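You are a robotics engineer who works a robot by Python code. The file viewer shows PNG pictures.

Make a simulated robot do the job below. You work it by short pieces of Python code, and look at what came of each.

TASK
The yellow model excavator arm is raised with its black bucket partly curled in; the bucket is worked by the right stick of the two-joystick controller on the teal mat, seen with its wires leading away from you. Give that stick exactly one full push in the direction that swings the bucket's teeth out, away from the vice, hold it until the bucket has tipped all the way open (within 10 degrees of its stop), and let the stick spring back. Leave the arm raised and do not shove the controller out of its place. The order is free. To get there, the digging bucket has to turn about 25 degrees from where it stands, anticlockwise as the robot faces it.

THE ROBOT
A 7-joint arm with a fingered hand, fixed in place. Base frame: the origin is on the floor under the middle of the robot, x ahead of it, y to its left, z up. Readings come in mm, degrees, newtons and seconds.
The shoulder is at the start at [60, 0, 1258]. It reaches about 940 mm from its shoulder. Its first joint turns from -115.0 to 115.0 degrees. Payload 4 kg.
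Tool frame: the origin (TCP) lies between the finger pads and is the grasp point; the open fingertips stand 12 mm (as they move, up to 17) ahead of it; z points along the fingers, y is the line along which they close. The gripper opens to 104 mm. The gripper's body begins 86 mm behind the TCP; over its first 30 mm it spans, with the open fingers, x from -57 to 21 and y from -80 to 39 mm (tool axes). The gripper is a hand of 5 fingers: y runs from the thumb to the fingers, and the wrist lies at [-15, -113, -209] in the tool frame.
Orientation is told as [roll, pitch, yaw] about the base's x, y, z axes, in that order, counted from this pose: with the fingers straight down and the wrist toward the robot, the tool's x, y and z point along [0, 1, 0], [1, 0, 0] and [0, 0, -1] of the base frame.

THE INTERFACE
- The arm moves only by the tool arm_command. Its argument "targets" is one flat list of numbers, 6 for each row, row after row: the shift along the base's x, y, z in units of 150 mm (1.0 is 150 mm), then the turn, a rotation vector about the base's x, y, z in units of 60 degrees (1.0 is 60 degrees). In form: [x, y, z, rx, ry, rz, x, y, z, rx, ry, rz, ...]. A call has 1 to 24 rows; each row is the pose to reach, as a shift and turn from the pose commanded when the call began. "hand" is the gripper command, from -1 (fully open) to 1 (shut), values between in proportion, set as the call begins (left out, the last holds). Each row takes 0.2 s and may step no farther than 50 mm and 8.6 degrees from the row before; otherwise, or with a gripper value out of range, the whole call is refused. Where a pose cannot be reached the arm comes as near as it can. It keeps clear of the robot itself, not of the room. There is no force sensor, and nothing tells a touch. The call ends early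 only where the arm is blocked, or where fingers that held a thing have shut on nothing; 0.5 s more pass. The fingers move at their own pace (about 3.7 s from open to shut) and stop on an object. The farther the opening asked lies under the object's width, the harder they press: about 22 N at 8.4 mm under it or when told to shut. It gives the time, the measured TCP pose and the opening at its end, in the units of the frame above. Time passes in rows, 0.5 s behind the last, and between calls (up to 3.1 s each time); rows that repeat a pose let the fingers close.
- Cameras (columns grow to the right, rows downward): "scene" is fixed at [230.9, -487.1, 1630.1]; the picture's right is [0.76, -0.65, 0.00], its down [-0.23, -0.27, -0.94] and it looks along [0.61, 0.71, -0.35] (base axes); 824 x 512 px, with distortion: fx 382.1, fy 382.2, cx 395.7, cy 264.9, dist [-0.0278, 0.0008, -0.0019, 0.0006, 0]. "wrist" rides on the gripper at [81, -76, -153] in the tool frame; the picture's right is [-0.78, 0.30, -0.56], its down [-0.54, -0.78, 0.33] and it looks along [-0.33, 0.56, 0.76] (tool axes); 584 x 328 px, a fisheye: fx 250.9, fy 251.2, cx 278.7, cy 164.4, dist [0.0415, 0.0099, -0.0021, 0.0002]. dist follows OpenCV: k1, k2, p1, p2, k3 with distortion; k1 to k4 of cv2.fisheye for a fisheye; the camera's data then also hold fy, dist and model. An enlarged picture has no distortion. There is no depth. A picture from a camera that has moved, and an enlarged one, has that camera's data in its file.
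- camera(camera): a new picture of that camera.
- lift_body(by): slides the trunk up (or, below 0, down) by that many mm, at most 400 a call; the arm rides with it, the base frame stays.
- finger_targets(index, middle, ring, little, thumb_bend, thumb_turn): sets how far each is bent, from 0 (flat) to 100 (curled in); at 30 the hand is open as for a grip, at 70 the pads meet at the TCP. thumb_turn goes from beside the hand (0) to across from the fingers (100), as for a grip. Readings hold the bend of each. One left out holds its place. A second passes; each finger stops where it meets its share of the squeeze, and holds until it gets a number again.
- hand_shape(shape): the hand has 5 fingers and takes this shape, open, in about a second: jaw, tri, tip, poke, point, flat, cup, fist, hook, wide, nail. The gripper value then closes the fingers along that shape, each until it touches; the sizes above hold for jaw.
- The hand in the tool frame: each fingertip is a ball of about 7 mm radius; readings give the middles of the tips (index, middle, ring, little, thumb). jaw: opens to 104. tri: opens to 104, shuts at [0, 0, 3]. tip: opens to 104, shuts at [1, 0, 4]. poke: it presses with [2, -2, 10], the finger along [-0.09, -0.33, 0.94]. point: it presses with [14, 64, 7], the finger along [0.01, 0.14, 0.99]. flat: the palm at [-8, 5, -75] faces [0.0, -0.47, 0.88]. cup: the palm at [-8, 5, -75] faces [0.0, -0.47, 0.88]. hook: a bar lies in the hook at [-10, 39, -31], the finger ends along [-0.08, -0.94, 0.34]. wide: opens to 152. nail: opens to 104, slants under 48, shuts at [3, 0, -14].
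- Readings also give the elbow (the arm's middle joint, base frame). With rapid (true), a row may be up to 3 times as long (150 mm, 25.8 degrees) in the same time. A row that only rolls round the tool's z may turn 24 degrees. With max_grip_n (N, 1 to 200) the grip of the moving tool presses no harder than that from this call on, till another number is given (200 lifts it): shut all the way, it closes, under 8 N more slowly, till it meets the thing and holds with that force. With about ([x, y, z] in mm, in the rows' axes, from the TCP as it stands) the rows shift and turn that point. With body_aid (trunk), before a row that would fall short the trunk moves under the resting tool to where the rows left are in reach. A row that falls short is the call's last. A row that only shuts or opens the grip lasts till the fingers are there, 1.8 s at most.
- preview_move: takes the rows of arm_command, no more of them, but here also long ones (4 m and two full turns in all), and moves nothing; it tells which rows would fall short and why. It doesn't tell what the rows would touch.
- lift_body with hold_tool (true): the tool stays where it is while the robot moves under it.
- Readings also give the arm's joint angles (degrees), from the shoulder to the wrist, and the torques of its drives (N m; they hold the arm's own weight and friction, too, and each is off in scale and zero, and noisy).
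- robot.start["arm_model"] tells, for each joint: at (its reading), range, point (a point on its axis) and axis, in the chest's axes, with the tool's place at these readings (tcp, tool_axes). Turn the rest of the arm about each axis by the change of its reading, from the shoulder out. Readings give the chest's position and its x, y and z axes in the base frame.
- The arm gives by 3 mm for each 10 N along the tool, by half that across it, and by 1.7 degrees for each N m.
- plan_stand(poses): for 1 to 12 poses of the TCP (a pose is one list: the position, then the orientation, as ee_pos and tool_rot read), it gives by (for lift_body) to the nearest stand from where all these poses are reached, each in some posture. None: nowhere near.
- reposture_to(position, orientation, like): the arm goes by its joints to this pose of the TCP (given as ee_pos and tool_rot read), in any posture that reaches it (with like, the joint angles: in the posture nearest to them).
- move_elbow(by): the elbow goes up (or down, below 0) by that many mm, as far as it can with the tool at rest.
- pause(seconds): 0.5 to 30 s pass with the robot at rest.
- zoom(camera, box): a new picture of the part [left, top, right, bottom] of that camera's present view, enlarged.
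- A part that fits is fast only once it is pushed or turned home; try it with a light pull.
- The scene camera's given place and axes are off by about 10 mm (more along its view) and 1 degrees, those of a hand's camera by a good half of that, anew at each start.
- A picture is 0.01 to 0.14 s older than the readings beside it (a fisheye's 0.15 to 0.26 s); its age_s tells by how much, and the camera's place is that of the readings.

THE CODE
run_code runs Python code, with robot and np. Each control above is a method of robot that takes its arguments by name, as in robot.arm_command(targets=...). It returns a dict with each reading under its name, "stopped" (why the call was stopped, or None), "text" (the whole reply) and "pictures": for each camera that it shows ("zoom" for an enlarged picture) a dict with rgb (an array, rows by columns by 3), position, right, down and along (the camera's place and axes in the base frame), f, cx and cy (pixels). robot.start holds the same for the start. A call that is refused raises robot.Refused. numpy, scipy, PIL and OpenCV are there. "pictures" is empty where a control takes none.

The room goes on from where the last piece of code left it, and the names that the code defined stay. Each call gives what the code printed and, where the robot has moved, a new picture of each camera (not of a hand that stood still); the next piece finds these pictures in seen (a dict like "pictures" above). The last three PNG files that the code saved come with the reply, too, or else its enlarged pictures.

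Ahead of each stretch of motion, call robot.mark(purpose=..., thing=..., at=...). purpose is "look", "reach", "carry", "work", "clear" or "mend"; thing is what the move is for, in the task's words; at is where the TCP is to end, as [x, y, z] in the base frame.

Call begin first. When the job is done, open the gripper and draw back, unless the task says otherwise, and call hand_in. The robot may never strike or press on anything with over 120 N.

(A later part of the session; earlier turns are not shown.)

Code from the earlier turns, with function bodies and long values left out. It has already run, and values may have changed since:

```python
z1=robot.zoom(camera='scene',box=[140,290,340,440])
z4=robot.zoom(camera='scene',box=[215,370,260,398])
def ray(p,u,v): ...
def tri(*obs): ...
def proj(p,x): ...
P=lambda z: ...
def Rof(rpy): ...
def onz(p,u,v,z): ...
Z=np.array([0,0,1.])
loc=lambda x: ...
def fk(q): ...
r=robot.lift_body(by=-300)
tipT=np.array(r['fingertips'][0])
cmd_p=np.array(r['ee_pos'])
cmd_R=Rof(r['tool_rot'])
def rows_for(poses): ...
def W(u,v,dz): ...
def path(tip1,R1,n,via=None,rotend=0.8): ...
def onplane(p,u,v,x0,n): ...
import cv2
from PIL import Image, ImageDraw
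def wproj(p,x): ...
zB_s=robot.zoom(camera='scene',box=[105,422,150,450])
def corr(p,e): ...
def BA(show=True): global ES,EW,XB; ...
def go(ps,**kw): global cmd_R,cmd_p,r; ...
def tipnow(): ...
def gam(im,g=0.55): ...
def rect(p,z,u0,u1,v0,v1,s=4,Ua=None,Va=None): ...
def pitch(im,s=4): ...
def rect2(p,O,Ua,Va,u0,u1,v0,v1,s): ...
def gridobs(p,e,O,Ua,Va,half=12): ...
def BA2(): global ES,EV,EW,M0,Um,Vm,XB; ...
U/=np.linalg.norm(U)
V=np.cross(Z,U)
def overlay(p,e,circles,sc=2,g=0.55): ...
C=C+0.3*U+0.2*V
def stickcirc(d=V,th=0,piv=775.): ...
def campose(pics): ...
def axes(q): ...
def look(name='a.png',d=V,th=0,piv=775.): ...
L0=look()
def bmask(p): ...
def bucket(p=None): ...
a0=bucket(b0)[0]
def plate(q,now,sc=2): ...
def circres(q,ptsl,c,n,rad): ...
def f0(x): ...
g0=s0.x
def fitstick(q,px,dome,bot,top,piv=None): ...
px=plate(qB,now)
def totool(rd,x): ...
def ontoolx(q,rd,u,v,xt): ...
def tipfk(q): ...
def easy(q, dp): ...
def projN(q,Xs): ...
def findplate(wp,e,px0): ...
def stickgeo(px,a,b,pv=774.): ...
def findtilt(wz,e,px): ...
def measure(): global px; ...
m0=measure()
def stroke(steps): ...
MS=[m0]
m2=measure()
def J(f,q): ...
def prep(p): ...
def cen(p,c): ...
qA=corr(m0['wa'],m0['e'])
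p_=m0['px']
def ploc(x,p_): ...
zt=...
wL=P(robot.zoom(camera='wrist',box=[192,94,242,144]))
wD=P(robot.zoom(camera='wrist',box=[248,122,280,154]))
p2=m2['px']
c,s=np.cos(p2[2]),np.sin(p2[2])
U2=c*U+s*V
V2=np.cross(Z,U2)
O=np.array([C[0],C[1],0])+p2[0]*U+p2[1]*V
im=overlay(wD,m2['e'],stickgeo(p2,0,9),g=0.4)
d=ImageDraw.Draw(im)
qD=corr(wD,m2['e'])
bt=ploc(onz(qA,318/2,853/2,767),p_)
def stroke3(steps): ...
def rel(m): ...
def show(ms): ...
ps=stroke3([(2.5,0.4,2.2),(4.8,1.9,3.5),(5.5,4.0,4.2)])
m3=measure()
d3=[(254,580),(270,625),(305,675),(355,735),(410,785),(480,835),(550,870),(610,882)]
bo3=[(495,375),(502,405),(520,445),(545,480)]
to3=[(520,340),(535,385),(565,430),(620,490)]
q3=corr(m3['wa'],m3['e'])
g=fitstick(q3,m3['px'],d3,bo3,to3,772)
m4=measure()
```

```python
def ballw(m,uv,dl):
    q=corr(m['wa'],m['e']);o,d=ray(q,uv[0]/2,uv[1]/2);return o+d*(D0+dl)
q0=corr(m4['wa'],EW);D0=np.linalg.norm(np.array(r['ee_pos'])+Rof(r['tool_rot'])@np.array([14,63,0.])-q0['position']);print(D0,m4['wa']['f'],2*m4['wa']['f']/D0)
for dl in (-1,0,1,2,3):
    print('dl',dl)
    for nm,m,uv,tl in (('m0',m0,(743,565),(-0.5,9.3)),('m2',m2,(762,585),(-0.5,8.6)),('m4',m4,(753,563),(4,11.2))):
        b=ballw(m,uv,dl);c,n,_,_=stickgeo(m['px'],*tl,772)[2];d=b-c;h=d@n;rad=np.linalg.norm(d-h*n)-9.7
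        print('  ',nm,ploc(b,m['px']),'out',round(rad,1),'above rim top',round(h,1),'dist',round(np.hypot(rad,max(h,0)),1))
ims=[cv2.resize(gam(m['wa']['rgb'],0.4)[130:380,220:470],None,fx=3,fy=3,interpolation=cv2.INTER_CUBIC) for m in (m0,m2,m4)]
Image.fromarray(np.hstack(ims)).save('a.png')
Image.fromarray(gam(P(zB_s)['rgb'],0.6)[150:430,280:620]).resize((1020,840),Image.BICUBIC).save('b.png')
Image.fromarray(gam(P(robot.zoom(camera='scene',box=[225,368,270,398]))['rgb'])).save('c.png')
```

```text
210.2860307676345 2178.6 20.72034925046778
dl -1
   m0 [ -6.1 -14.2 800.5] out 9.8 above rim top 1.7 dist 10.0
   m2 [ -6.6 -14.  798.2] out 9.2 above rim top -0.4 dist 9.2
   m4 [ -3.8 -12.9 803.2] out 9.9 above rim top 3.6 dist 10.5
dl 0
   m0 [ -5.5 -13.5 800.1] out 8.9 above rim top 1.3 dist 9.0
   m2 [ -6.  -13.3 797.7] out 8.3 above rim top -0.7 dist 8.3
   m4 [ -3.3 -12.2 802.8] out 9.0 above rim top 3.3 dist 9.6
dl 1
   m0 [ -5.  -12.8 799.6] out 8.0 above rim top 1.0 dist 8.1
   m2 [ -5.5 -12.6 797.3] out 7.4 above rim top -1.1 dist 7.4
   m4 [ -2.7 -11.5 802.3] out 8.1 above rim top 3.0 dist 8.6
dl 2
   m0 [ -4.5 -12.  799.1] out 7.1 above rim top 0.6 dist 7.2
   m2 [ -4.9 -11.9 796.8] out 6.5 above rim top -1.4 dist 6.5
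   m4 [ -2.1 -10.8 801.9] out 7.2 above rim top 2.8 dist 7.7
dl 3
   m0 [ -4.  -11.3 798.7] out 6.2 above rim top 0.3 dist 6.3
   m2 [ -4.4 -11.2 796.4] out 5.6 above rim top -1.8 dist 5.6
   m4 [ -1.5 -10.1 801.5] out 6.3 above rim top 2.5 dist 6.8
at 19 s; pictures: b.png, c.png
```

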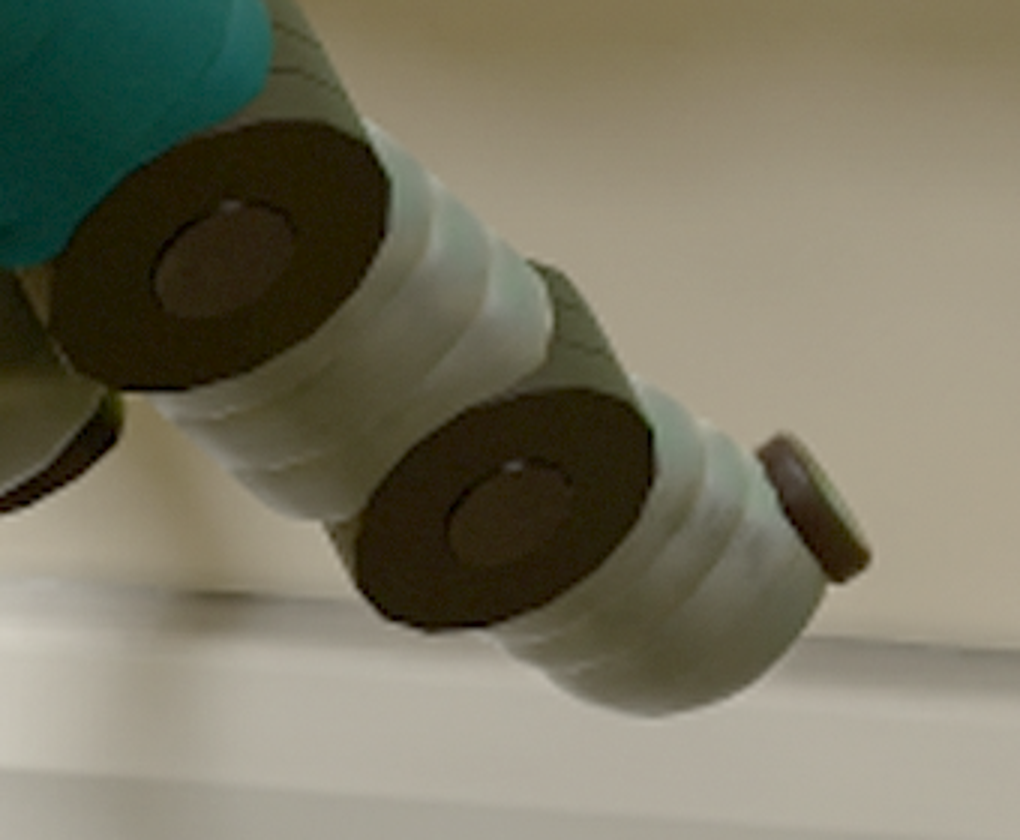

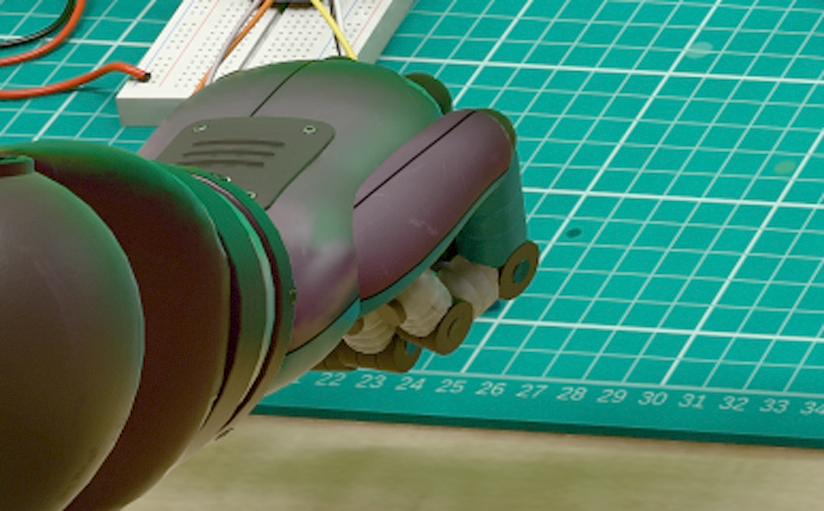

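```python
def stickgeo(px,a,b,pv=772.):
    c,s=np.cos(px[2]),np.sin(px[2]);U2=c*U+s*V;V2=np.cross(Z,U2)
    O=np.array([C[0],C[1],pv])+(g0[0]+px[0])*U+px[1]*V
    n=Z+np.tan(np.radians(a))*U2+np.tan(np.radians(b))*V2;n/=np.linalg.norm(n)
    return [(O+n*(g0[1]-pv),n,g0[2],'cyan'),(O+n*(g0[3]-pv),n,g0[5],'yellow'),(O+n*(g0[4]-pv),n,g0[5],'red')]
def findtilt(wz,e,px):
    q=corr(wz,e);g=255*(cv2.GaussianBlur(wz['rgb'].astype('f4'),(0,0),1.2)/255)**0.45
    SH=np.array([(i,j) for i in range(-3,4) for j in range(-3,4)],float);best=[]
    def samp(uv): return cv2.remap(g,(uv[None,:,0]+SH[:,:1]).astype('f4'),(uv[None,:,1]+SH[:,1:]).astype('f4'),cv2.INTER_LINEAR)
    for a in np.arange(-10,10.1,1):
        for b in np.arange(-2,36,.5):
            G=stickgeo(px,a,b);s=-1.5*(SH**2).sum(1)
            for (c,n,rad,_),t in ((G[0],np.linspace(-5,110,36)),(G[1],np.linspace(0,40,10)),(G[2],np.linspace(-25,45,12))):
                w_=q['position']-c;f=w_-n*(w_@n);f/=np.linalg.norm(f);l=np.cross(f,n);t=np.radians(t)[:,None]
                uv=projN(q,c+rad*(np.cos(t)*l+np.sin(t)*f));tg=projN(q,c+rad*(np.cos(t+.01)*l+np.sin(t+.01)*f))-uv
                nn=np.c_[-tg[:,1],tg[:,0]];nn/=np.linalg.norm(nn,axis=1)[:,None]
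                s=s+np.minimum(np.linalg.norm(samp(uv+2*nn)-samp(uv-2*nn),axis=2),25).sum(1)
            best.append((s.max(),a,b))
    return [round(float(v),1) for v in max(best)]
print(findtilt(L0[0],L0[1],np.zeros(3)))
for m in (m0,MS[1],m2,m3,m4): print(findtilt(m['wz'],m['e'],m['px']),findtilt(m['wa'],m['e'],m['px']))
```

```text
[1436.1, 0.0, 0.5]
[1435.4, 0.0, 9.0] [1430.3, 0.0, 10.0]
[1351.6, -3.0, 9.5] [1414.3, 1.0, 10.0]
[1435.8, 0.0, 8.0] [1420.6, 0.0, 9.0]
[1426.4, 5.0, 12.0] [1407.4, 5.0, 12.5]
[1423.1, 6.0, 13.5] [1401.4, 5.0, 12.5]
at 19 s; pictures: none, as the robot has not moved
```

```python
ps=stroke3([(-1.8,0.9,1.2),(-2.7,2.3,1.8),(-3.1,3.6,1.7)])
robot.mark(purpose='work',thing='right stick of the two-joystick controller',at=[float(v) for v in ps[-1][0]])
go(ps);print(r['joint angles'],r['joint torques'],r['bend'],r['width'])
m5=measure();rel(m5);print(findtilt(m5['wa'],m5['e'],m5['px']));show([m5])
```

```text
t 20.1 stopped None ee [498.0, 659.2, 783.5] [0.0, -21.1, 48.9] err [ 0.8  0.5 -0.7] tip [  3.1   9.4 805.6] [13.3, 63.1, 0.7]
[-60.7, 61.9, -6.9, 60.2, -81.8, 4.0, 91.5] [0.14, -23.46, -0.61, -8.17, -0.02, 0.01, 0.04] [29.0, 100.0, 100.0, 100.0, 98.0, 87.0] 0.1
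stick base shift [ 5.1 14.1] turn 9.7 centre shift [3.9 9.2] res [-0.01, -0.06, 0.07, -0.12, 0.07, 0.09, 0.24, 0.06, -0.37, 0.03]
tip by view [  3.5   8.9 803.9] tilt [1429.0, 1.0, 11.0]
tip in plate frame [ -2.4  -5.  803.9] behind edge -0.3 above edge 6.2
[1424.1, 1.0, 12.0]
at 20 s; pictures: scene, wrist, a.png
```

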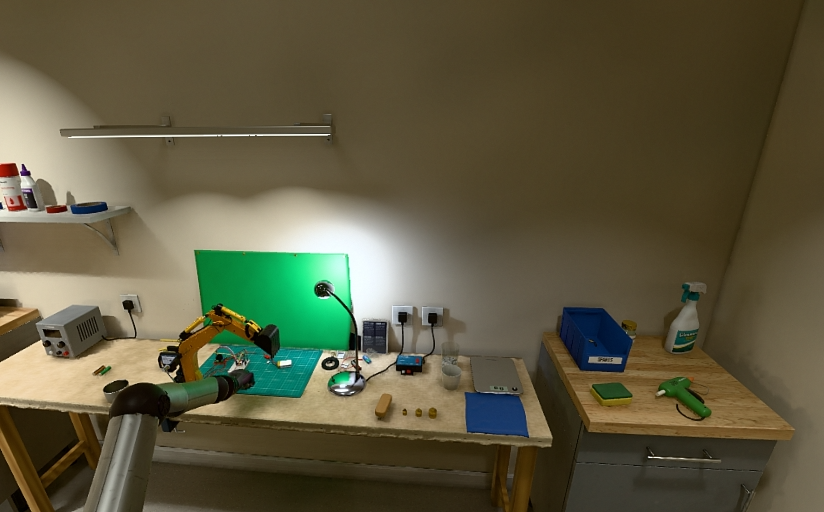

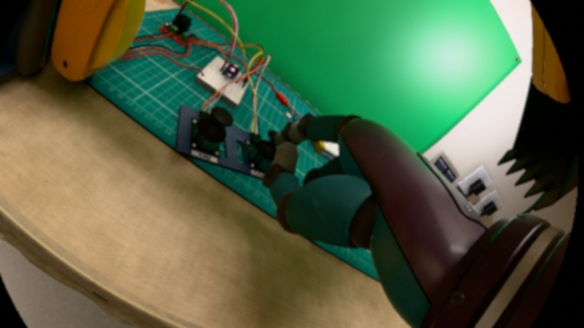

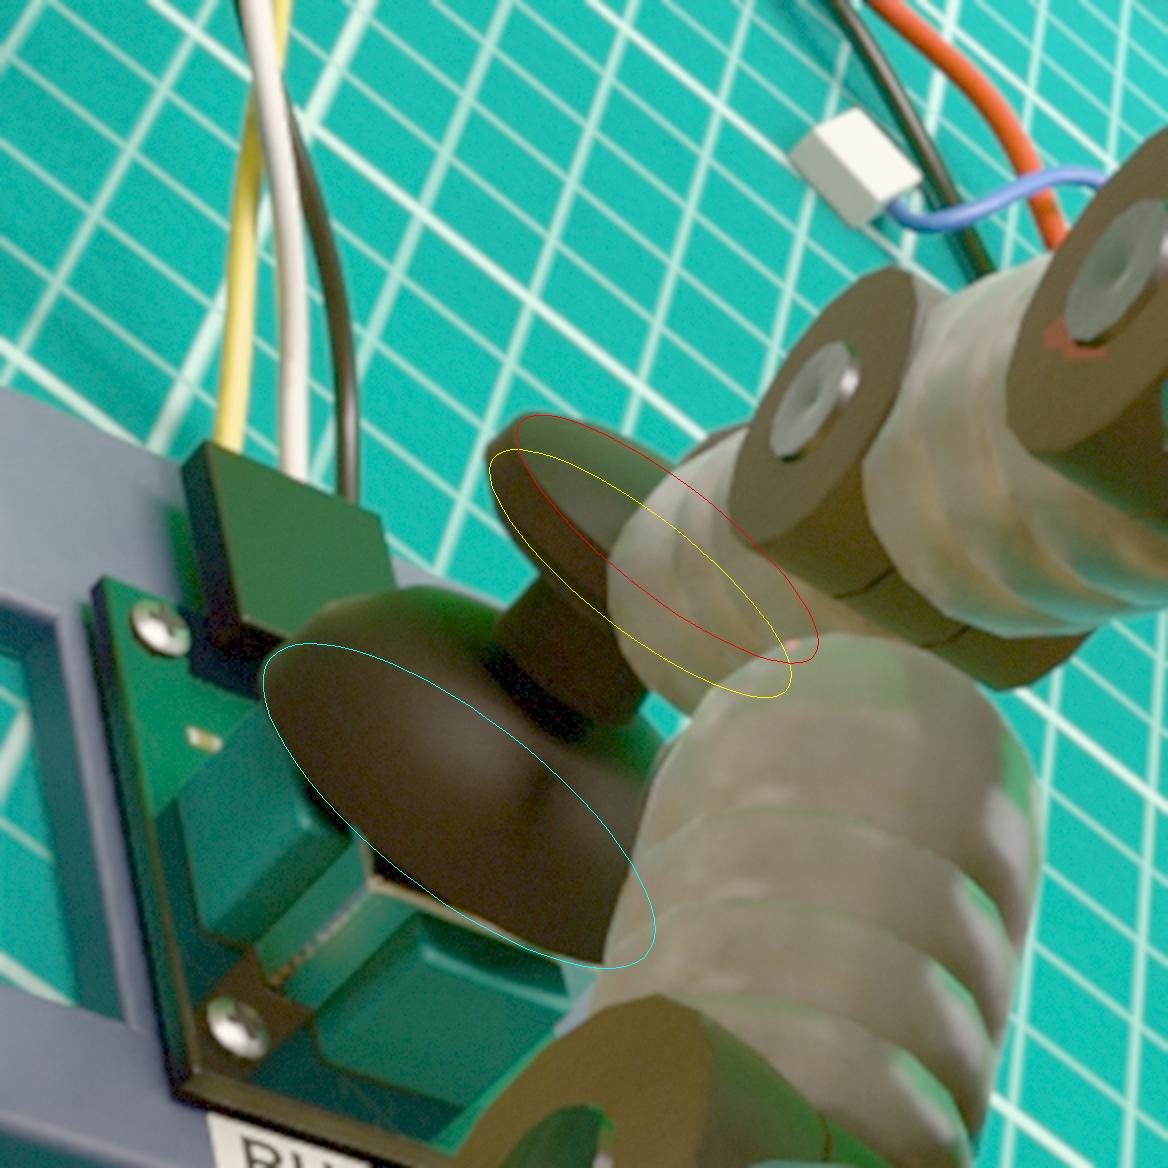

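```python
m6=measure();rel(m6);t6=findtilt(m6['wa'],m6['e'],m6['px']);print(t6)
for dl in (-1,0,1,2):
    b=ballw(m6,(752,578),dl);c,n,_,_=stickgeo(m6['px'],*t6[1:],772)[2];d=b-c;h=d@n;rad=np.linalg.norm(d-h*n)-9.7
    print(dl,ploc(b,m6['px']),'out',round(rad,1),'above rim top',round(h,1))
for m in (m0,m2,m4,m5,m6): print((m['e']-EW).round(2).tolist(),loc(corr(m['wz'],m['e'])['position']),loc(corr(m['wz'],EW)['position']))
overlay(m6['wa'],m6['e'],[],g=0.4).save('a.png')
```

```text
stick base shift [ 5.2 14.3] turn 9.7 centre shift [4.1 9.3] res [-0.02, -0.06, 0.09, -0.1, 0.08, 0.08, 0.22, 0.07, -0.37, 0.02]
tip by view [  3.6   8.9 803.9] tilt [1427.3, 0.0, 11.5]
tip in plate frame [ -2.4  -5.  803.9] behind edge -0.1 above edge 6.2
[1422.7, 1.0, 11.0]
-1 [ -5.8  -9.8 804.9] out 7.4 above rim top 6.1
0 [ -5.2  -9.1 804.5] out 6.5 above rim top 5.8
1 [ -4.6  -8.4 804. ] out 5.6 above rim top 5.5
2 [ -4.   -7.7 803.6] out 4.6 above rim top 5.2
[0.29, 1.36, -0.19, -0.04, -0.03, -0.08] [ -97.  -167.3  895.9] [ -97.6 -166.2  896.4]
[-0.69, 0.58, -0.29, -0.02, 0.03, -0.24] [ -96.5 -163.8  892.5] [ -96.1 -163.3  893.1]
[-0.1, 1.32, -0.31, -0.02, 0.07, -0.09] [ -92.  -160.8  895.6] [ -92.3 -159.7  896.3]
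[-0.54, 1.6, 0.72, 0.01, -0.02, -0.14] [ -95.  -158.2  896.3] [ -95.6 -157.7  897.9]
[-0.37, 1.53, 0.76, -0.0, -0.03, -0.15] [ -95.  -158.1  896.4] [ -95.7 -157.6  897.9]
at 20 s; pictures: a.png
```

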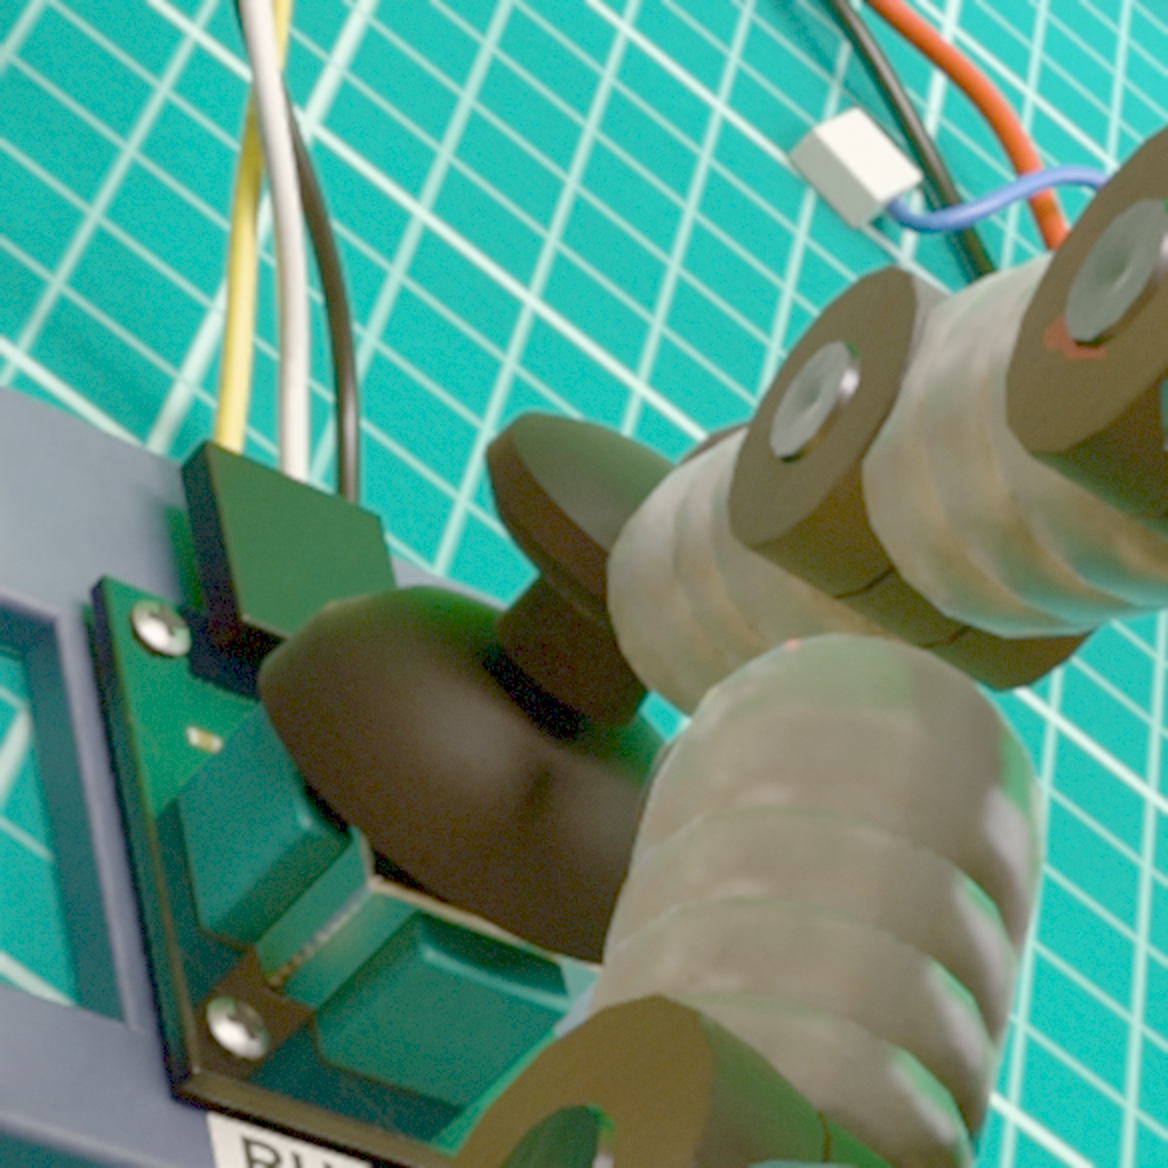

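```python
def along(steps):
    c,s=np.cos(px[2]),np.sin(px[2]);return stroke3([(-s*d,c*d,dz) for d,dz in steps])
robot.mark(purpose='work',thing='right stick of the two-joystick controller',at=[float(v) for v in along([(6,-1)])[0][0]])
MT=[m6];full=False
for st in [[(1.5,-0.5),(3.8,-0.8)],[(2.2,-0.3)],[(2,-0.3)],[(2,-0.3)]]:
    go(along(st));print(r['joint angles'],r['joint torques'],r['bend'])
    m=measure();t2=findtilt(m['wa'],m['e'],m['px']);print(t2);MT.append(m)
    slid=m['px'][1]-MT[-2]['px'][1]
    if slid>0.9 or m['tilt'][2]<MT[-2]['tilt'][2]+1.5:
        full=min(m['tilt'][2],t2[2])>=22;break
print('full',full,'bucket',bucket()[0]-a0)
if full:
    ps=along([(-3,-0.2),(-8,-0.5),(-14,0),(-20,4)])
    robot.mark(purpose='clear',thing='right stick of the two-joystick controller',at=[float(v) for v in ps[-1][0]])
    go(ps);MT.append(measure())
show(MT[1:])
```

```text
t 21.1 stopped None ee [498.4, 661.4, 782.0] [0.2, -21.6, 49.0] err [-0.2 -0.9 -1.1] tip [  1.1  10.7 805.7] [14.2, 62.8, -0.6]
[-61.3, 62.7, -8.2, 59.2, -82.1, 3.5, 92.8] [-0.6, -23.16, -0.9, -8.15, -0.15, 0.05, 0.15] [29.0, 100.0, 100.0, 100.0, 98.0, 87.0]
stick base shift [ 5.1 14.3] turn 9.7 centre shift [4.  9.3] res [-0.02, -0.07, 0.15, -0.09, 0.09, 0.09, 0.2, 0.07, -0.42, -0.01]
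tip by view [  0.7  10.3 805.8] tilt [1448.5, 2.0, 20.0]
[1437.0, 1.0, 20.5]
t 22.1 stopped None ee [498.8, 663.4, 783.6] [0.1, -21.8, 49.4] err [-0.7 -1.   1. ] tip [  0.3  12.1 806.5] [13.9, 62.1, 0.2]
[-60.4, 63.0, -6.6, 58.4, -81.6, 3.8, 91.0] [0.69, -22.36, -0.69, -7.45, -0.01, -0.06, -0.05] [29.0, 100.0, 100.0, 100.0, 98.0, 87.0]
stick base shift [ 5.6 15.3] turn 10.5 centre shift [ 4.4 10. ] res [-0.08, -0.07, 0.06, -0.08, 0.08, 0.07, 0.25, 0.07, -0.31, 0.02]
tip by view [  2.9  10.3 805.5] tilt [1446.0, 2.0, 23.0]
[1427.7, 2.0, 22.0]
full True bucket 26.099999999998516
t 23.6 stopped None ee [491.5, 643.4, 785.6] [0.2, -20.1, 48.7] err [-0.5 -2.  -2.6] tip [  5.1  -8.6 806.7] [13.5, 61.7, 0.2]
stick base shift [ 5.7 16.1] turn 11.0 centre shift [ 4.6 10.5] res [-0.07, -0.08, 0.07, -0.08, 0.07, 0.09, 0.23, 0.09, -0.3, -0.03]
tip by view [  5.4  -7.5 805.5] tilt [1439.3, 0.0, 1.5]
at 24 s; pictures: scene, wrist, a.png, b.png, c.png
```

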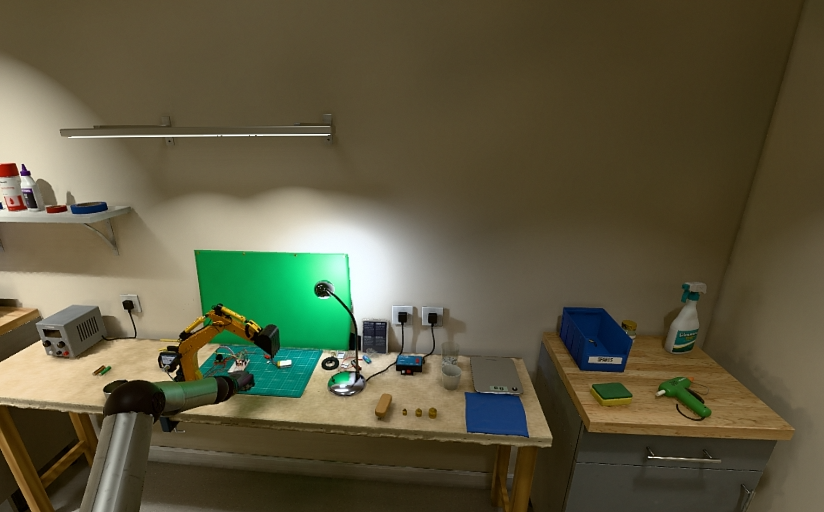

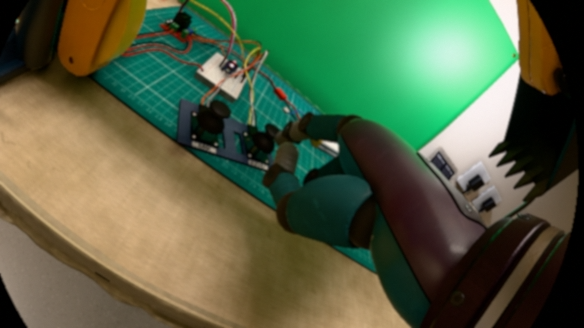

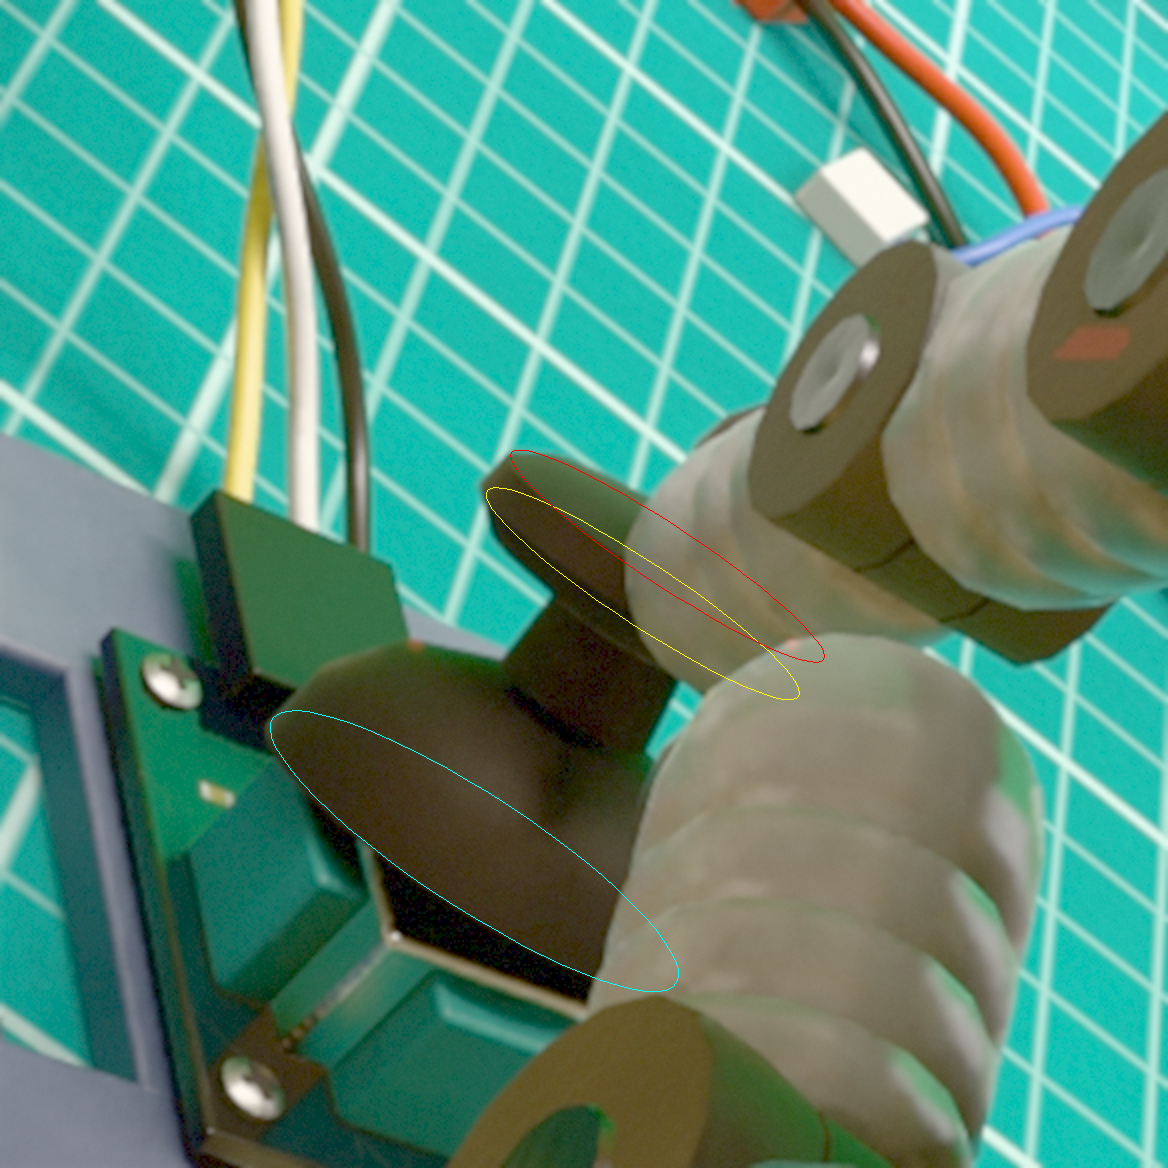

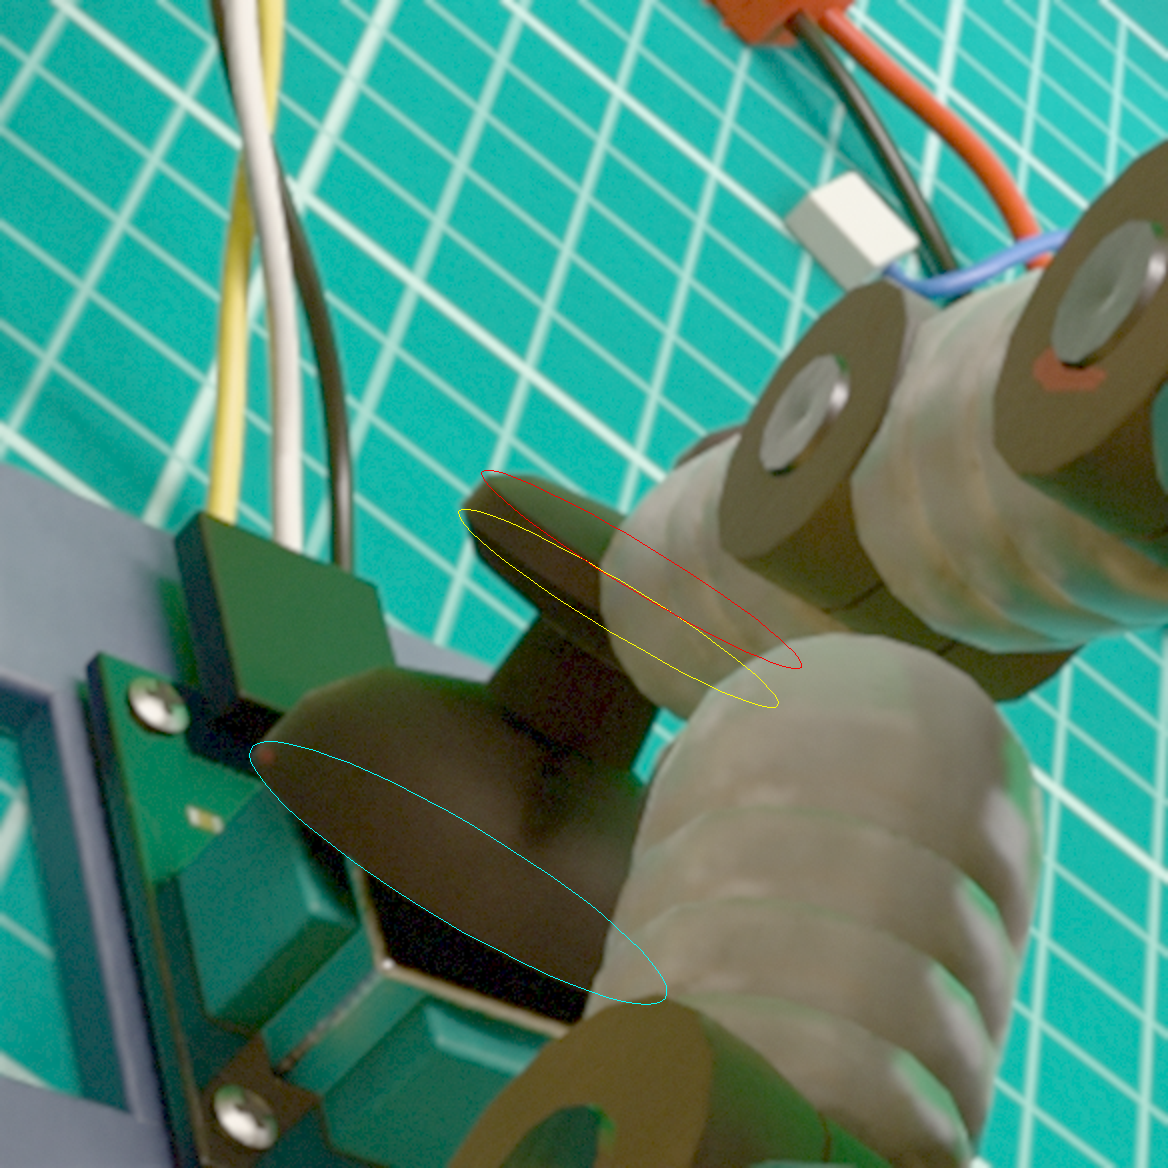

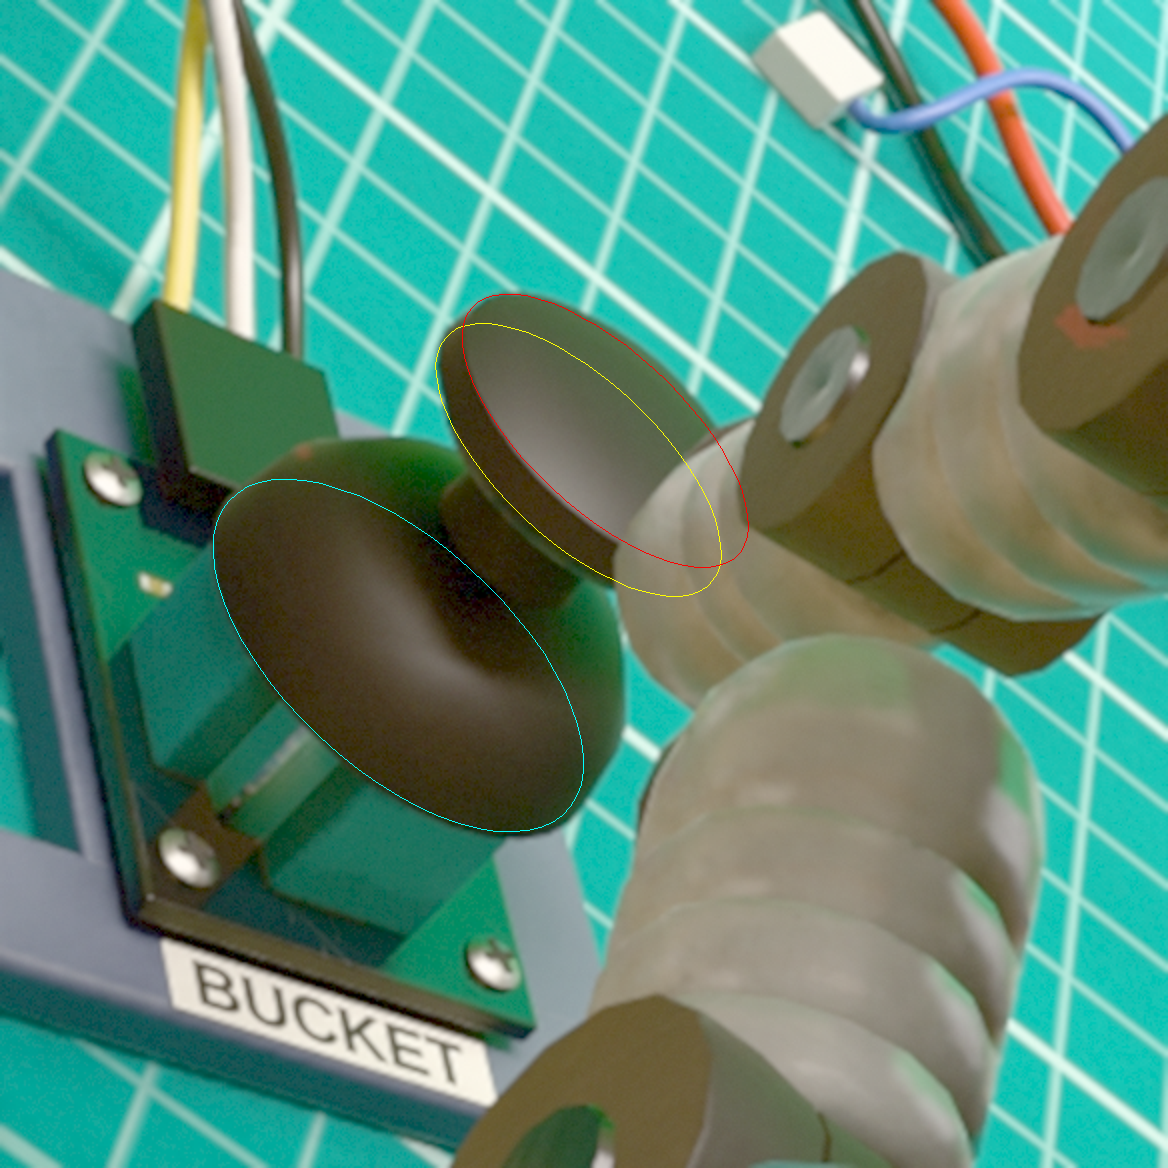

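```python
st=[]
for i in range(1,10):
    t=i/9;s=t*t*(3-2*t);st.append((-35*s,-215*s,85*s))
ps=stroke3(st)
pv=robot.preview_move(targets=rows_for(ps))['text'];print(pv)
assert 'every row is in reach' in pv
robot.mark(purpose='clear',thing='right stick of the two-joystick controller',at=[float(v) for v in ps[-1][0]])
go(ps)
r=robot.hand_shape(shape='jaw');print(r['text'])
```

```text
every row is in reach
fingertips at the last pose, as now bent (base frame): [[384.0, 528.0, 893.0], [350.0, 452.0, 933.0], [359.0, 439.0, 936.0], [367.0, 430.0, 940.0], [357.0, 504.0, 913.0]]
t 26.5 stopped None ee [353.2, 473.4, 878.0] [3.3, -12.8, 47.9] err [ 0.6 -2.4 -1.8] tip [ -28.5 -223.   892.2] [13.5, 61.7, 0.2]
time_s: 27.4
ee_pos: [353.2, 473.6, 877.9]
tool_rot: [3.3, -12.8, 47.9]
width: 93.1
shape: jaw
bend: [31.0, 37.0, 37.0, 44.0, 33.0, 96.0]
fingertips: [[7.0, 59.4, 1.3], [-10.8, 49.5, 4.4], [-27.4, 50.2, 2.2], [-42.7, 44.6, -14.1], [2.0, -54.5, 3.6]]
joint angles: [-64.9, 22.0, -7.6, 108.5, -88.1, 3.2, 98.6]
joint torques: [0.72, -14.32, -0.24, -6.65, -0.07, 0.19, -0.05]
elbow: [116.2, 120.0, 1282.4]
trunk travel left (down, up): [-538.0, 452.0]
chest position: [1.0, 1.3, 958.7]
chest axes: [[1.0, 0.0, -0.0007], [0.0, 1.0, -0.0019], [0.0007, 0.0019, 1.0]]
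at 27 s; pictures: scene, wrist
```

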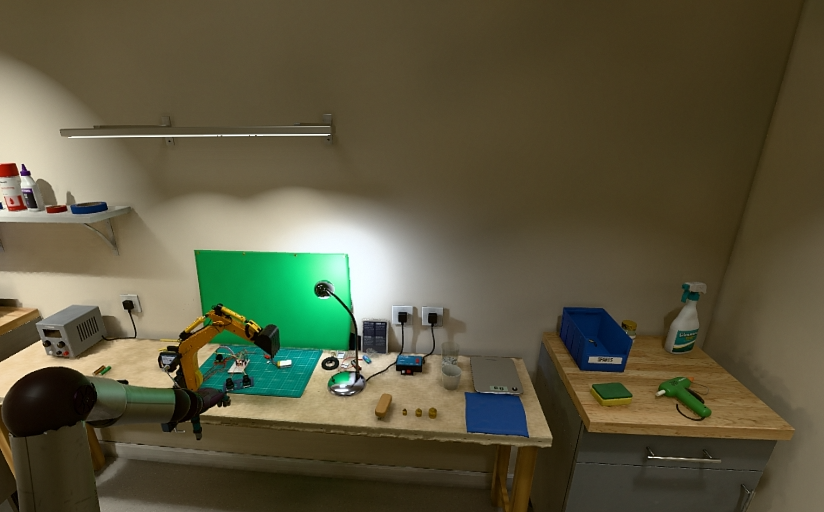

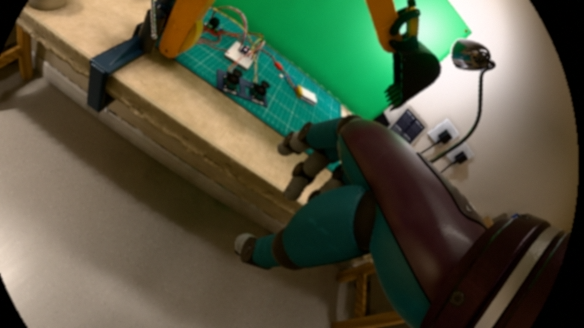

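```python
print('bucket turned',bucket()[0]-a0)
f1=P(robot.zoom(camera='scene',box=[140,290,340,440]));f2=P(robot.zoom(camera='scene',box=[215,370,260,398]))
Image.fromarray(np.vstack([np.hstack([P(z1)['rgb'],f1['rgb']]),np.hstack([P(z4)['rgb'],f2['rgb']])])).save('a.png')
```

```text
bucket turned 26.099999999998516
at 28 s; pictures: a.png
```

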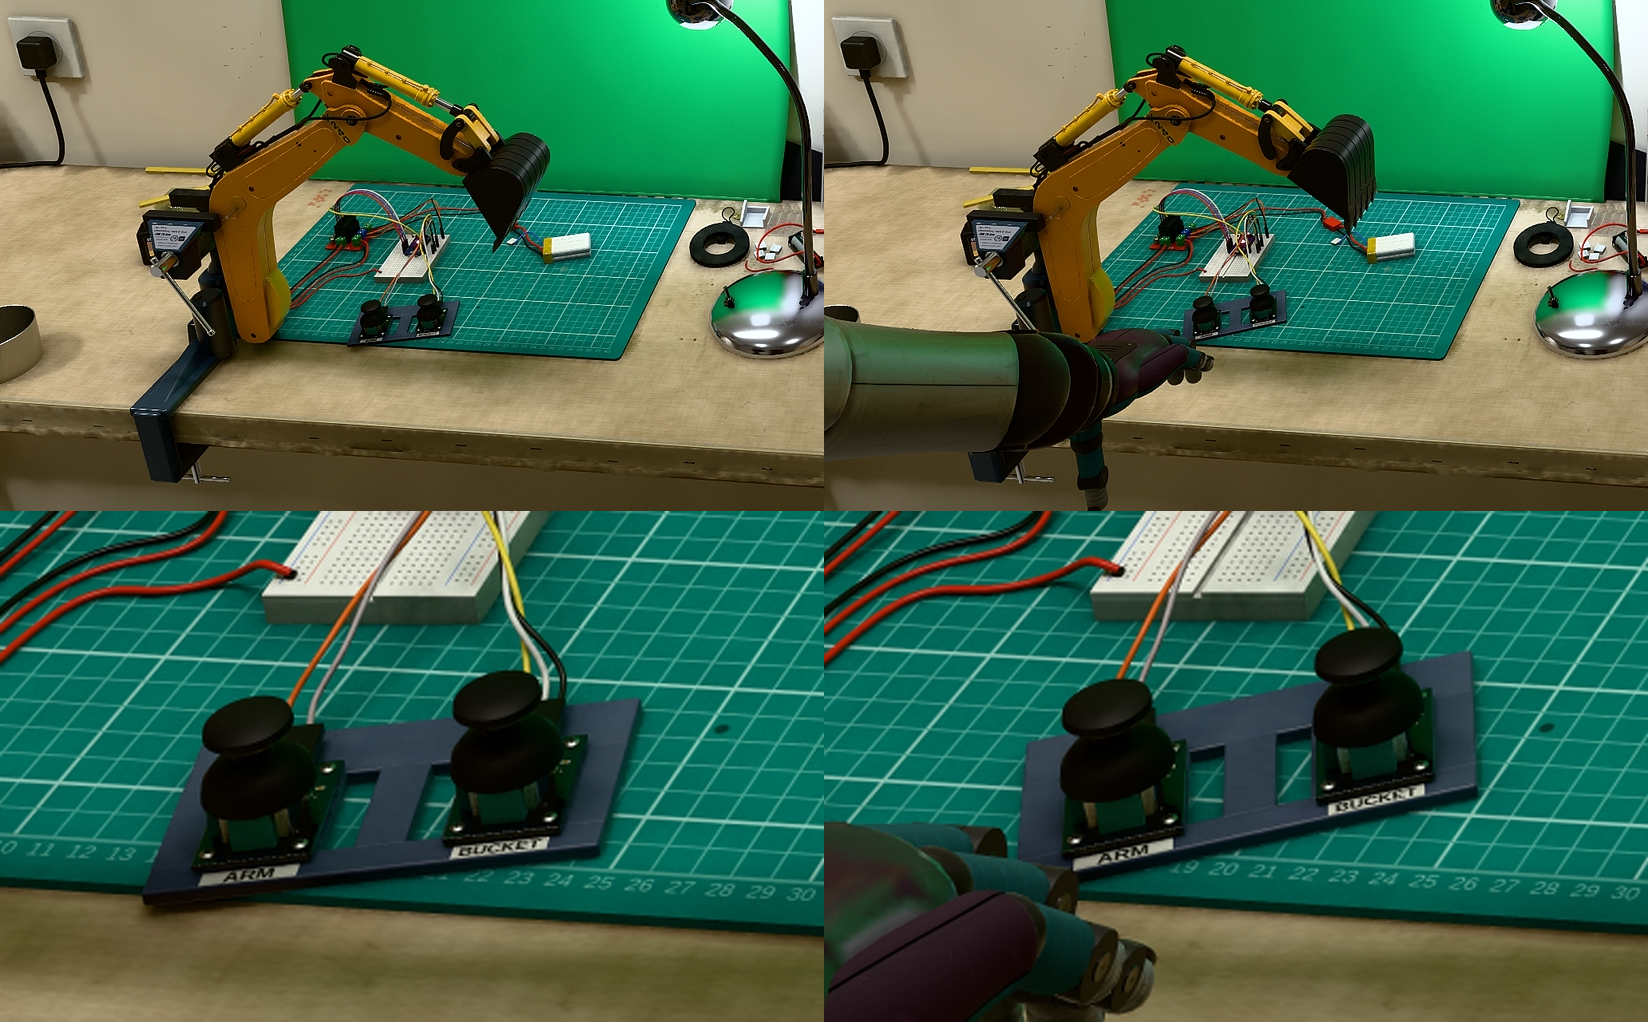

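Request:
hand_in()

```text
Handed in.
```

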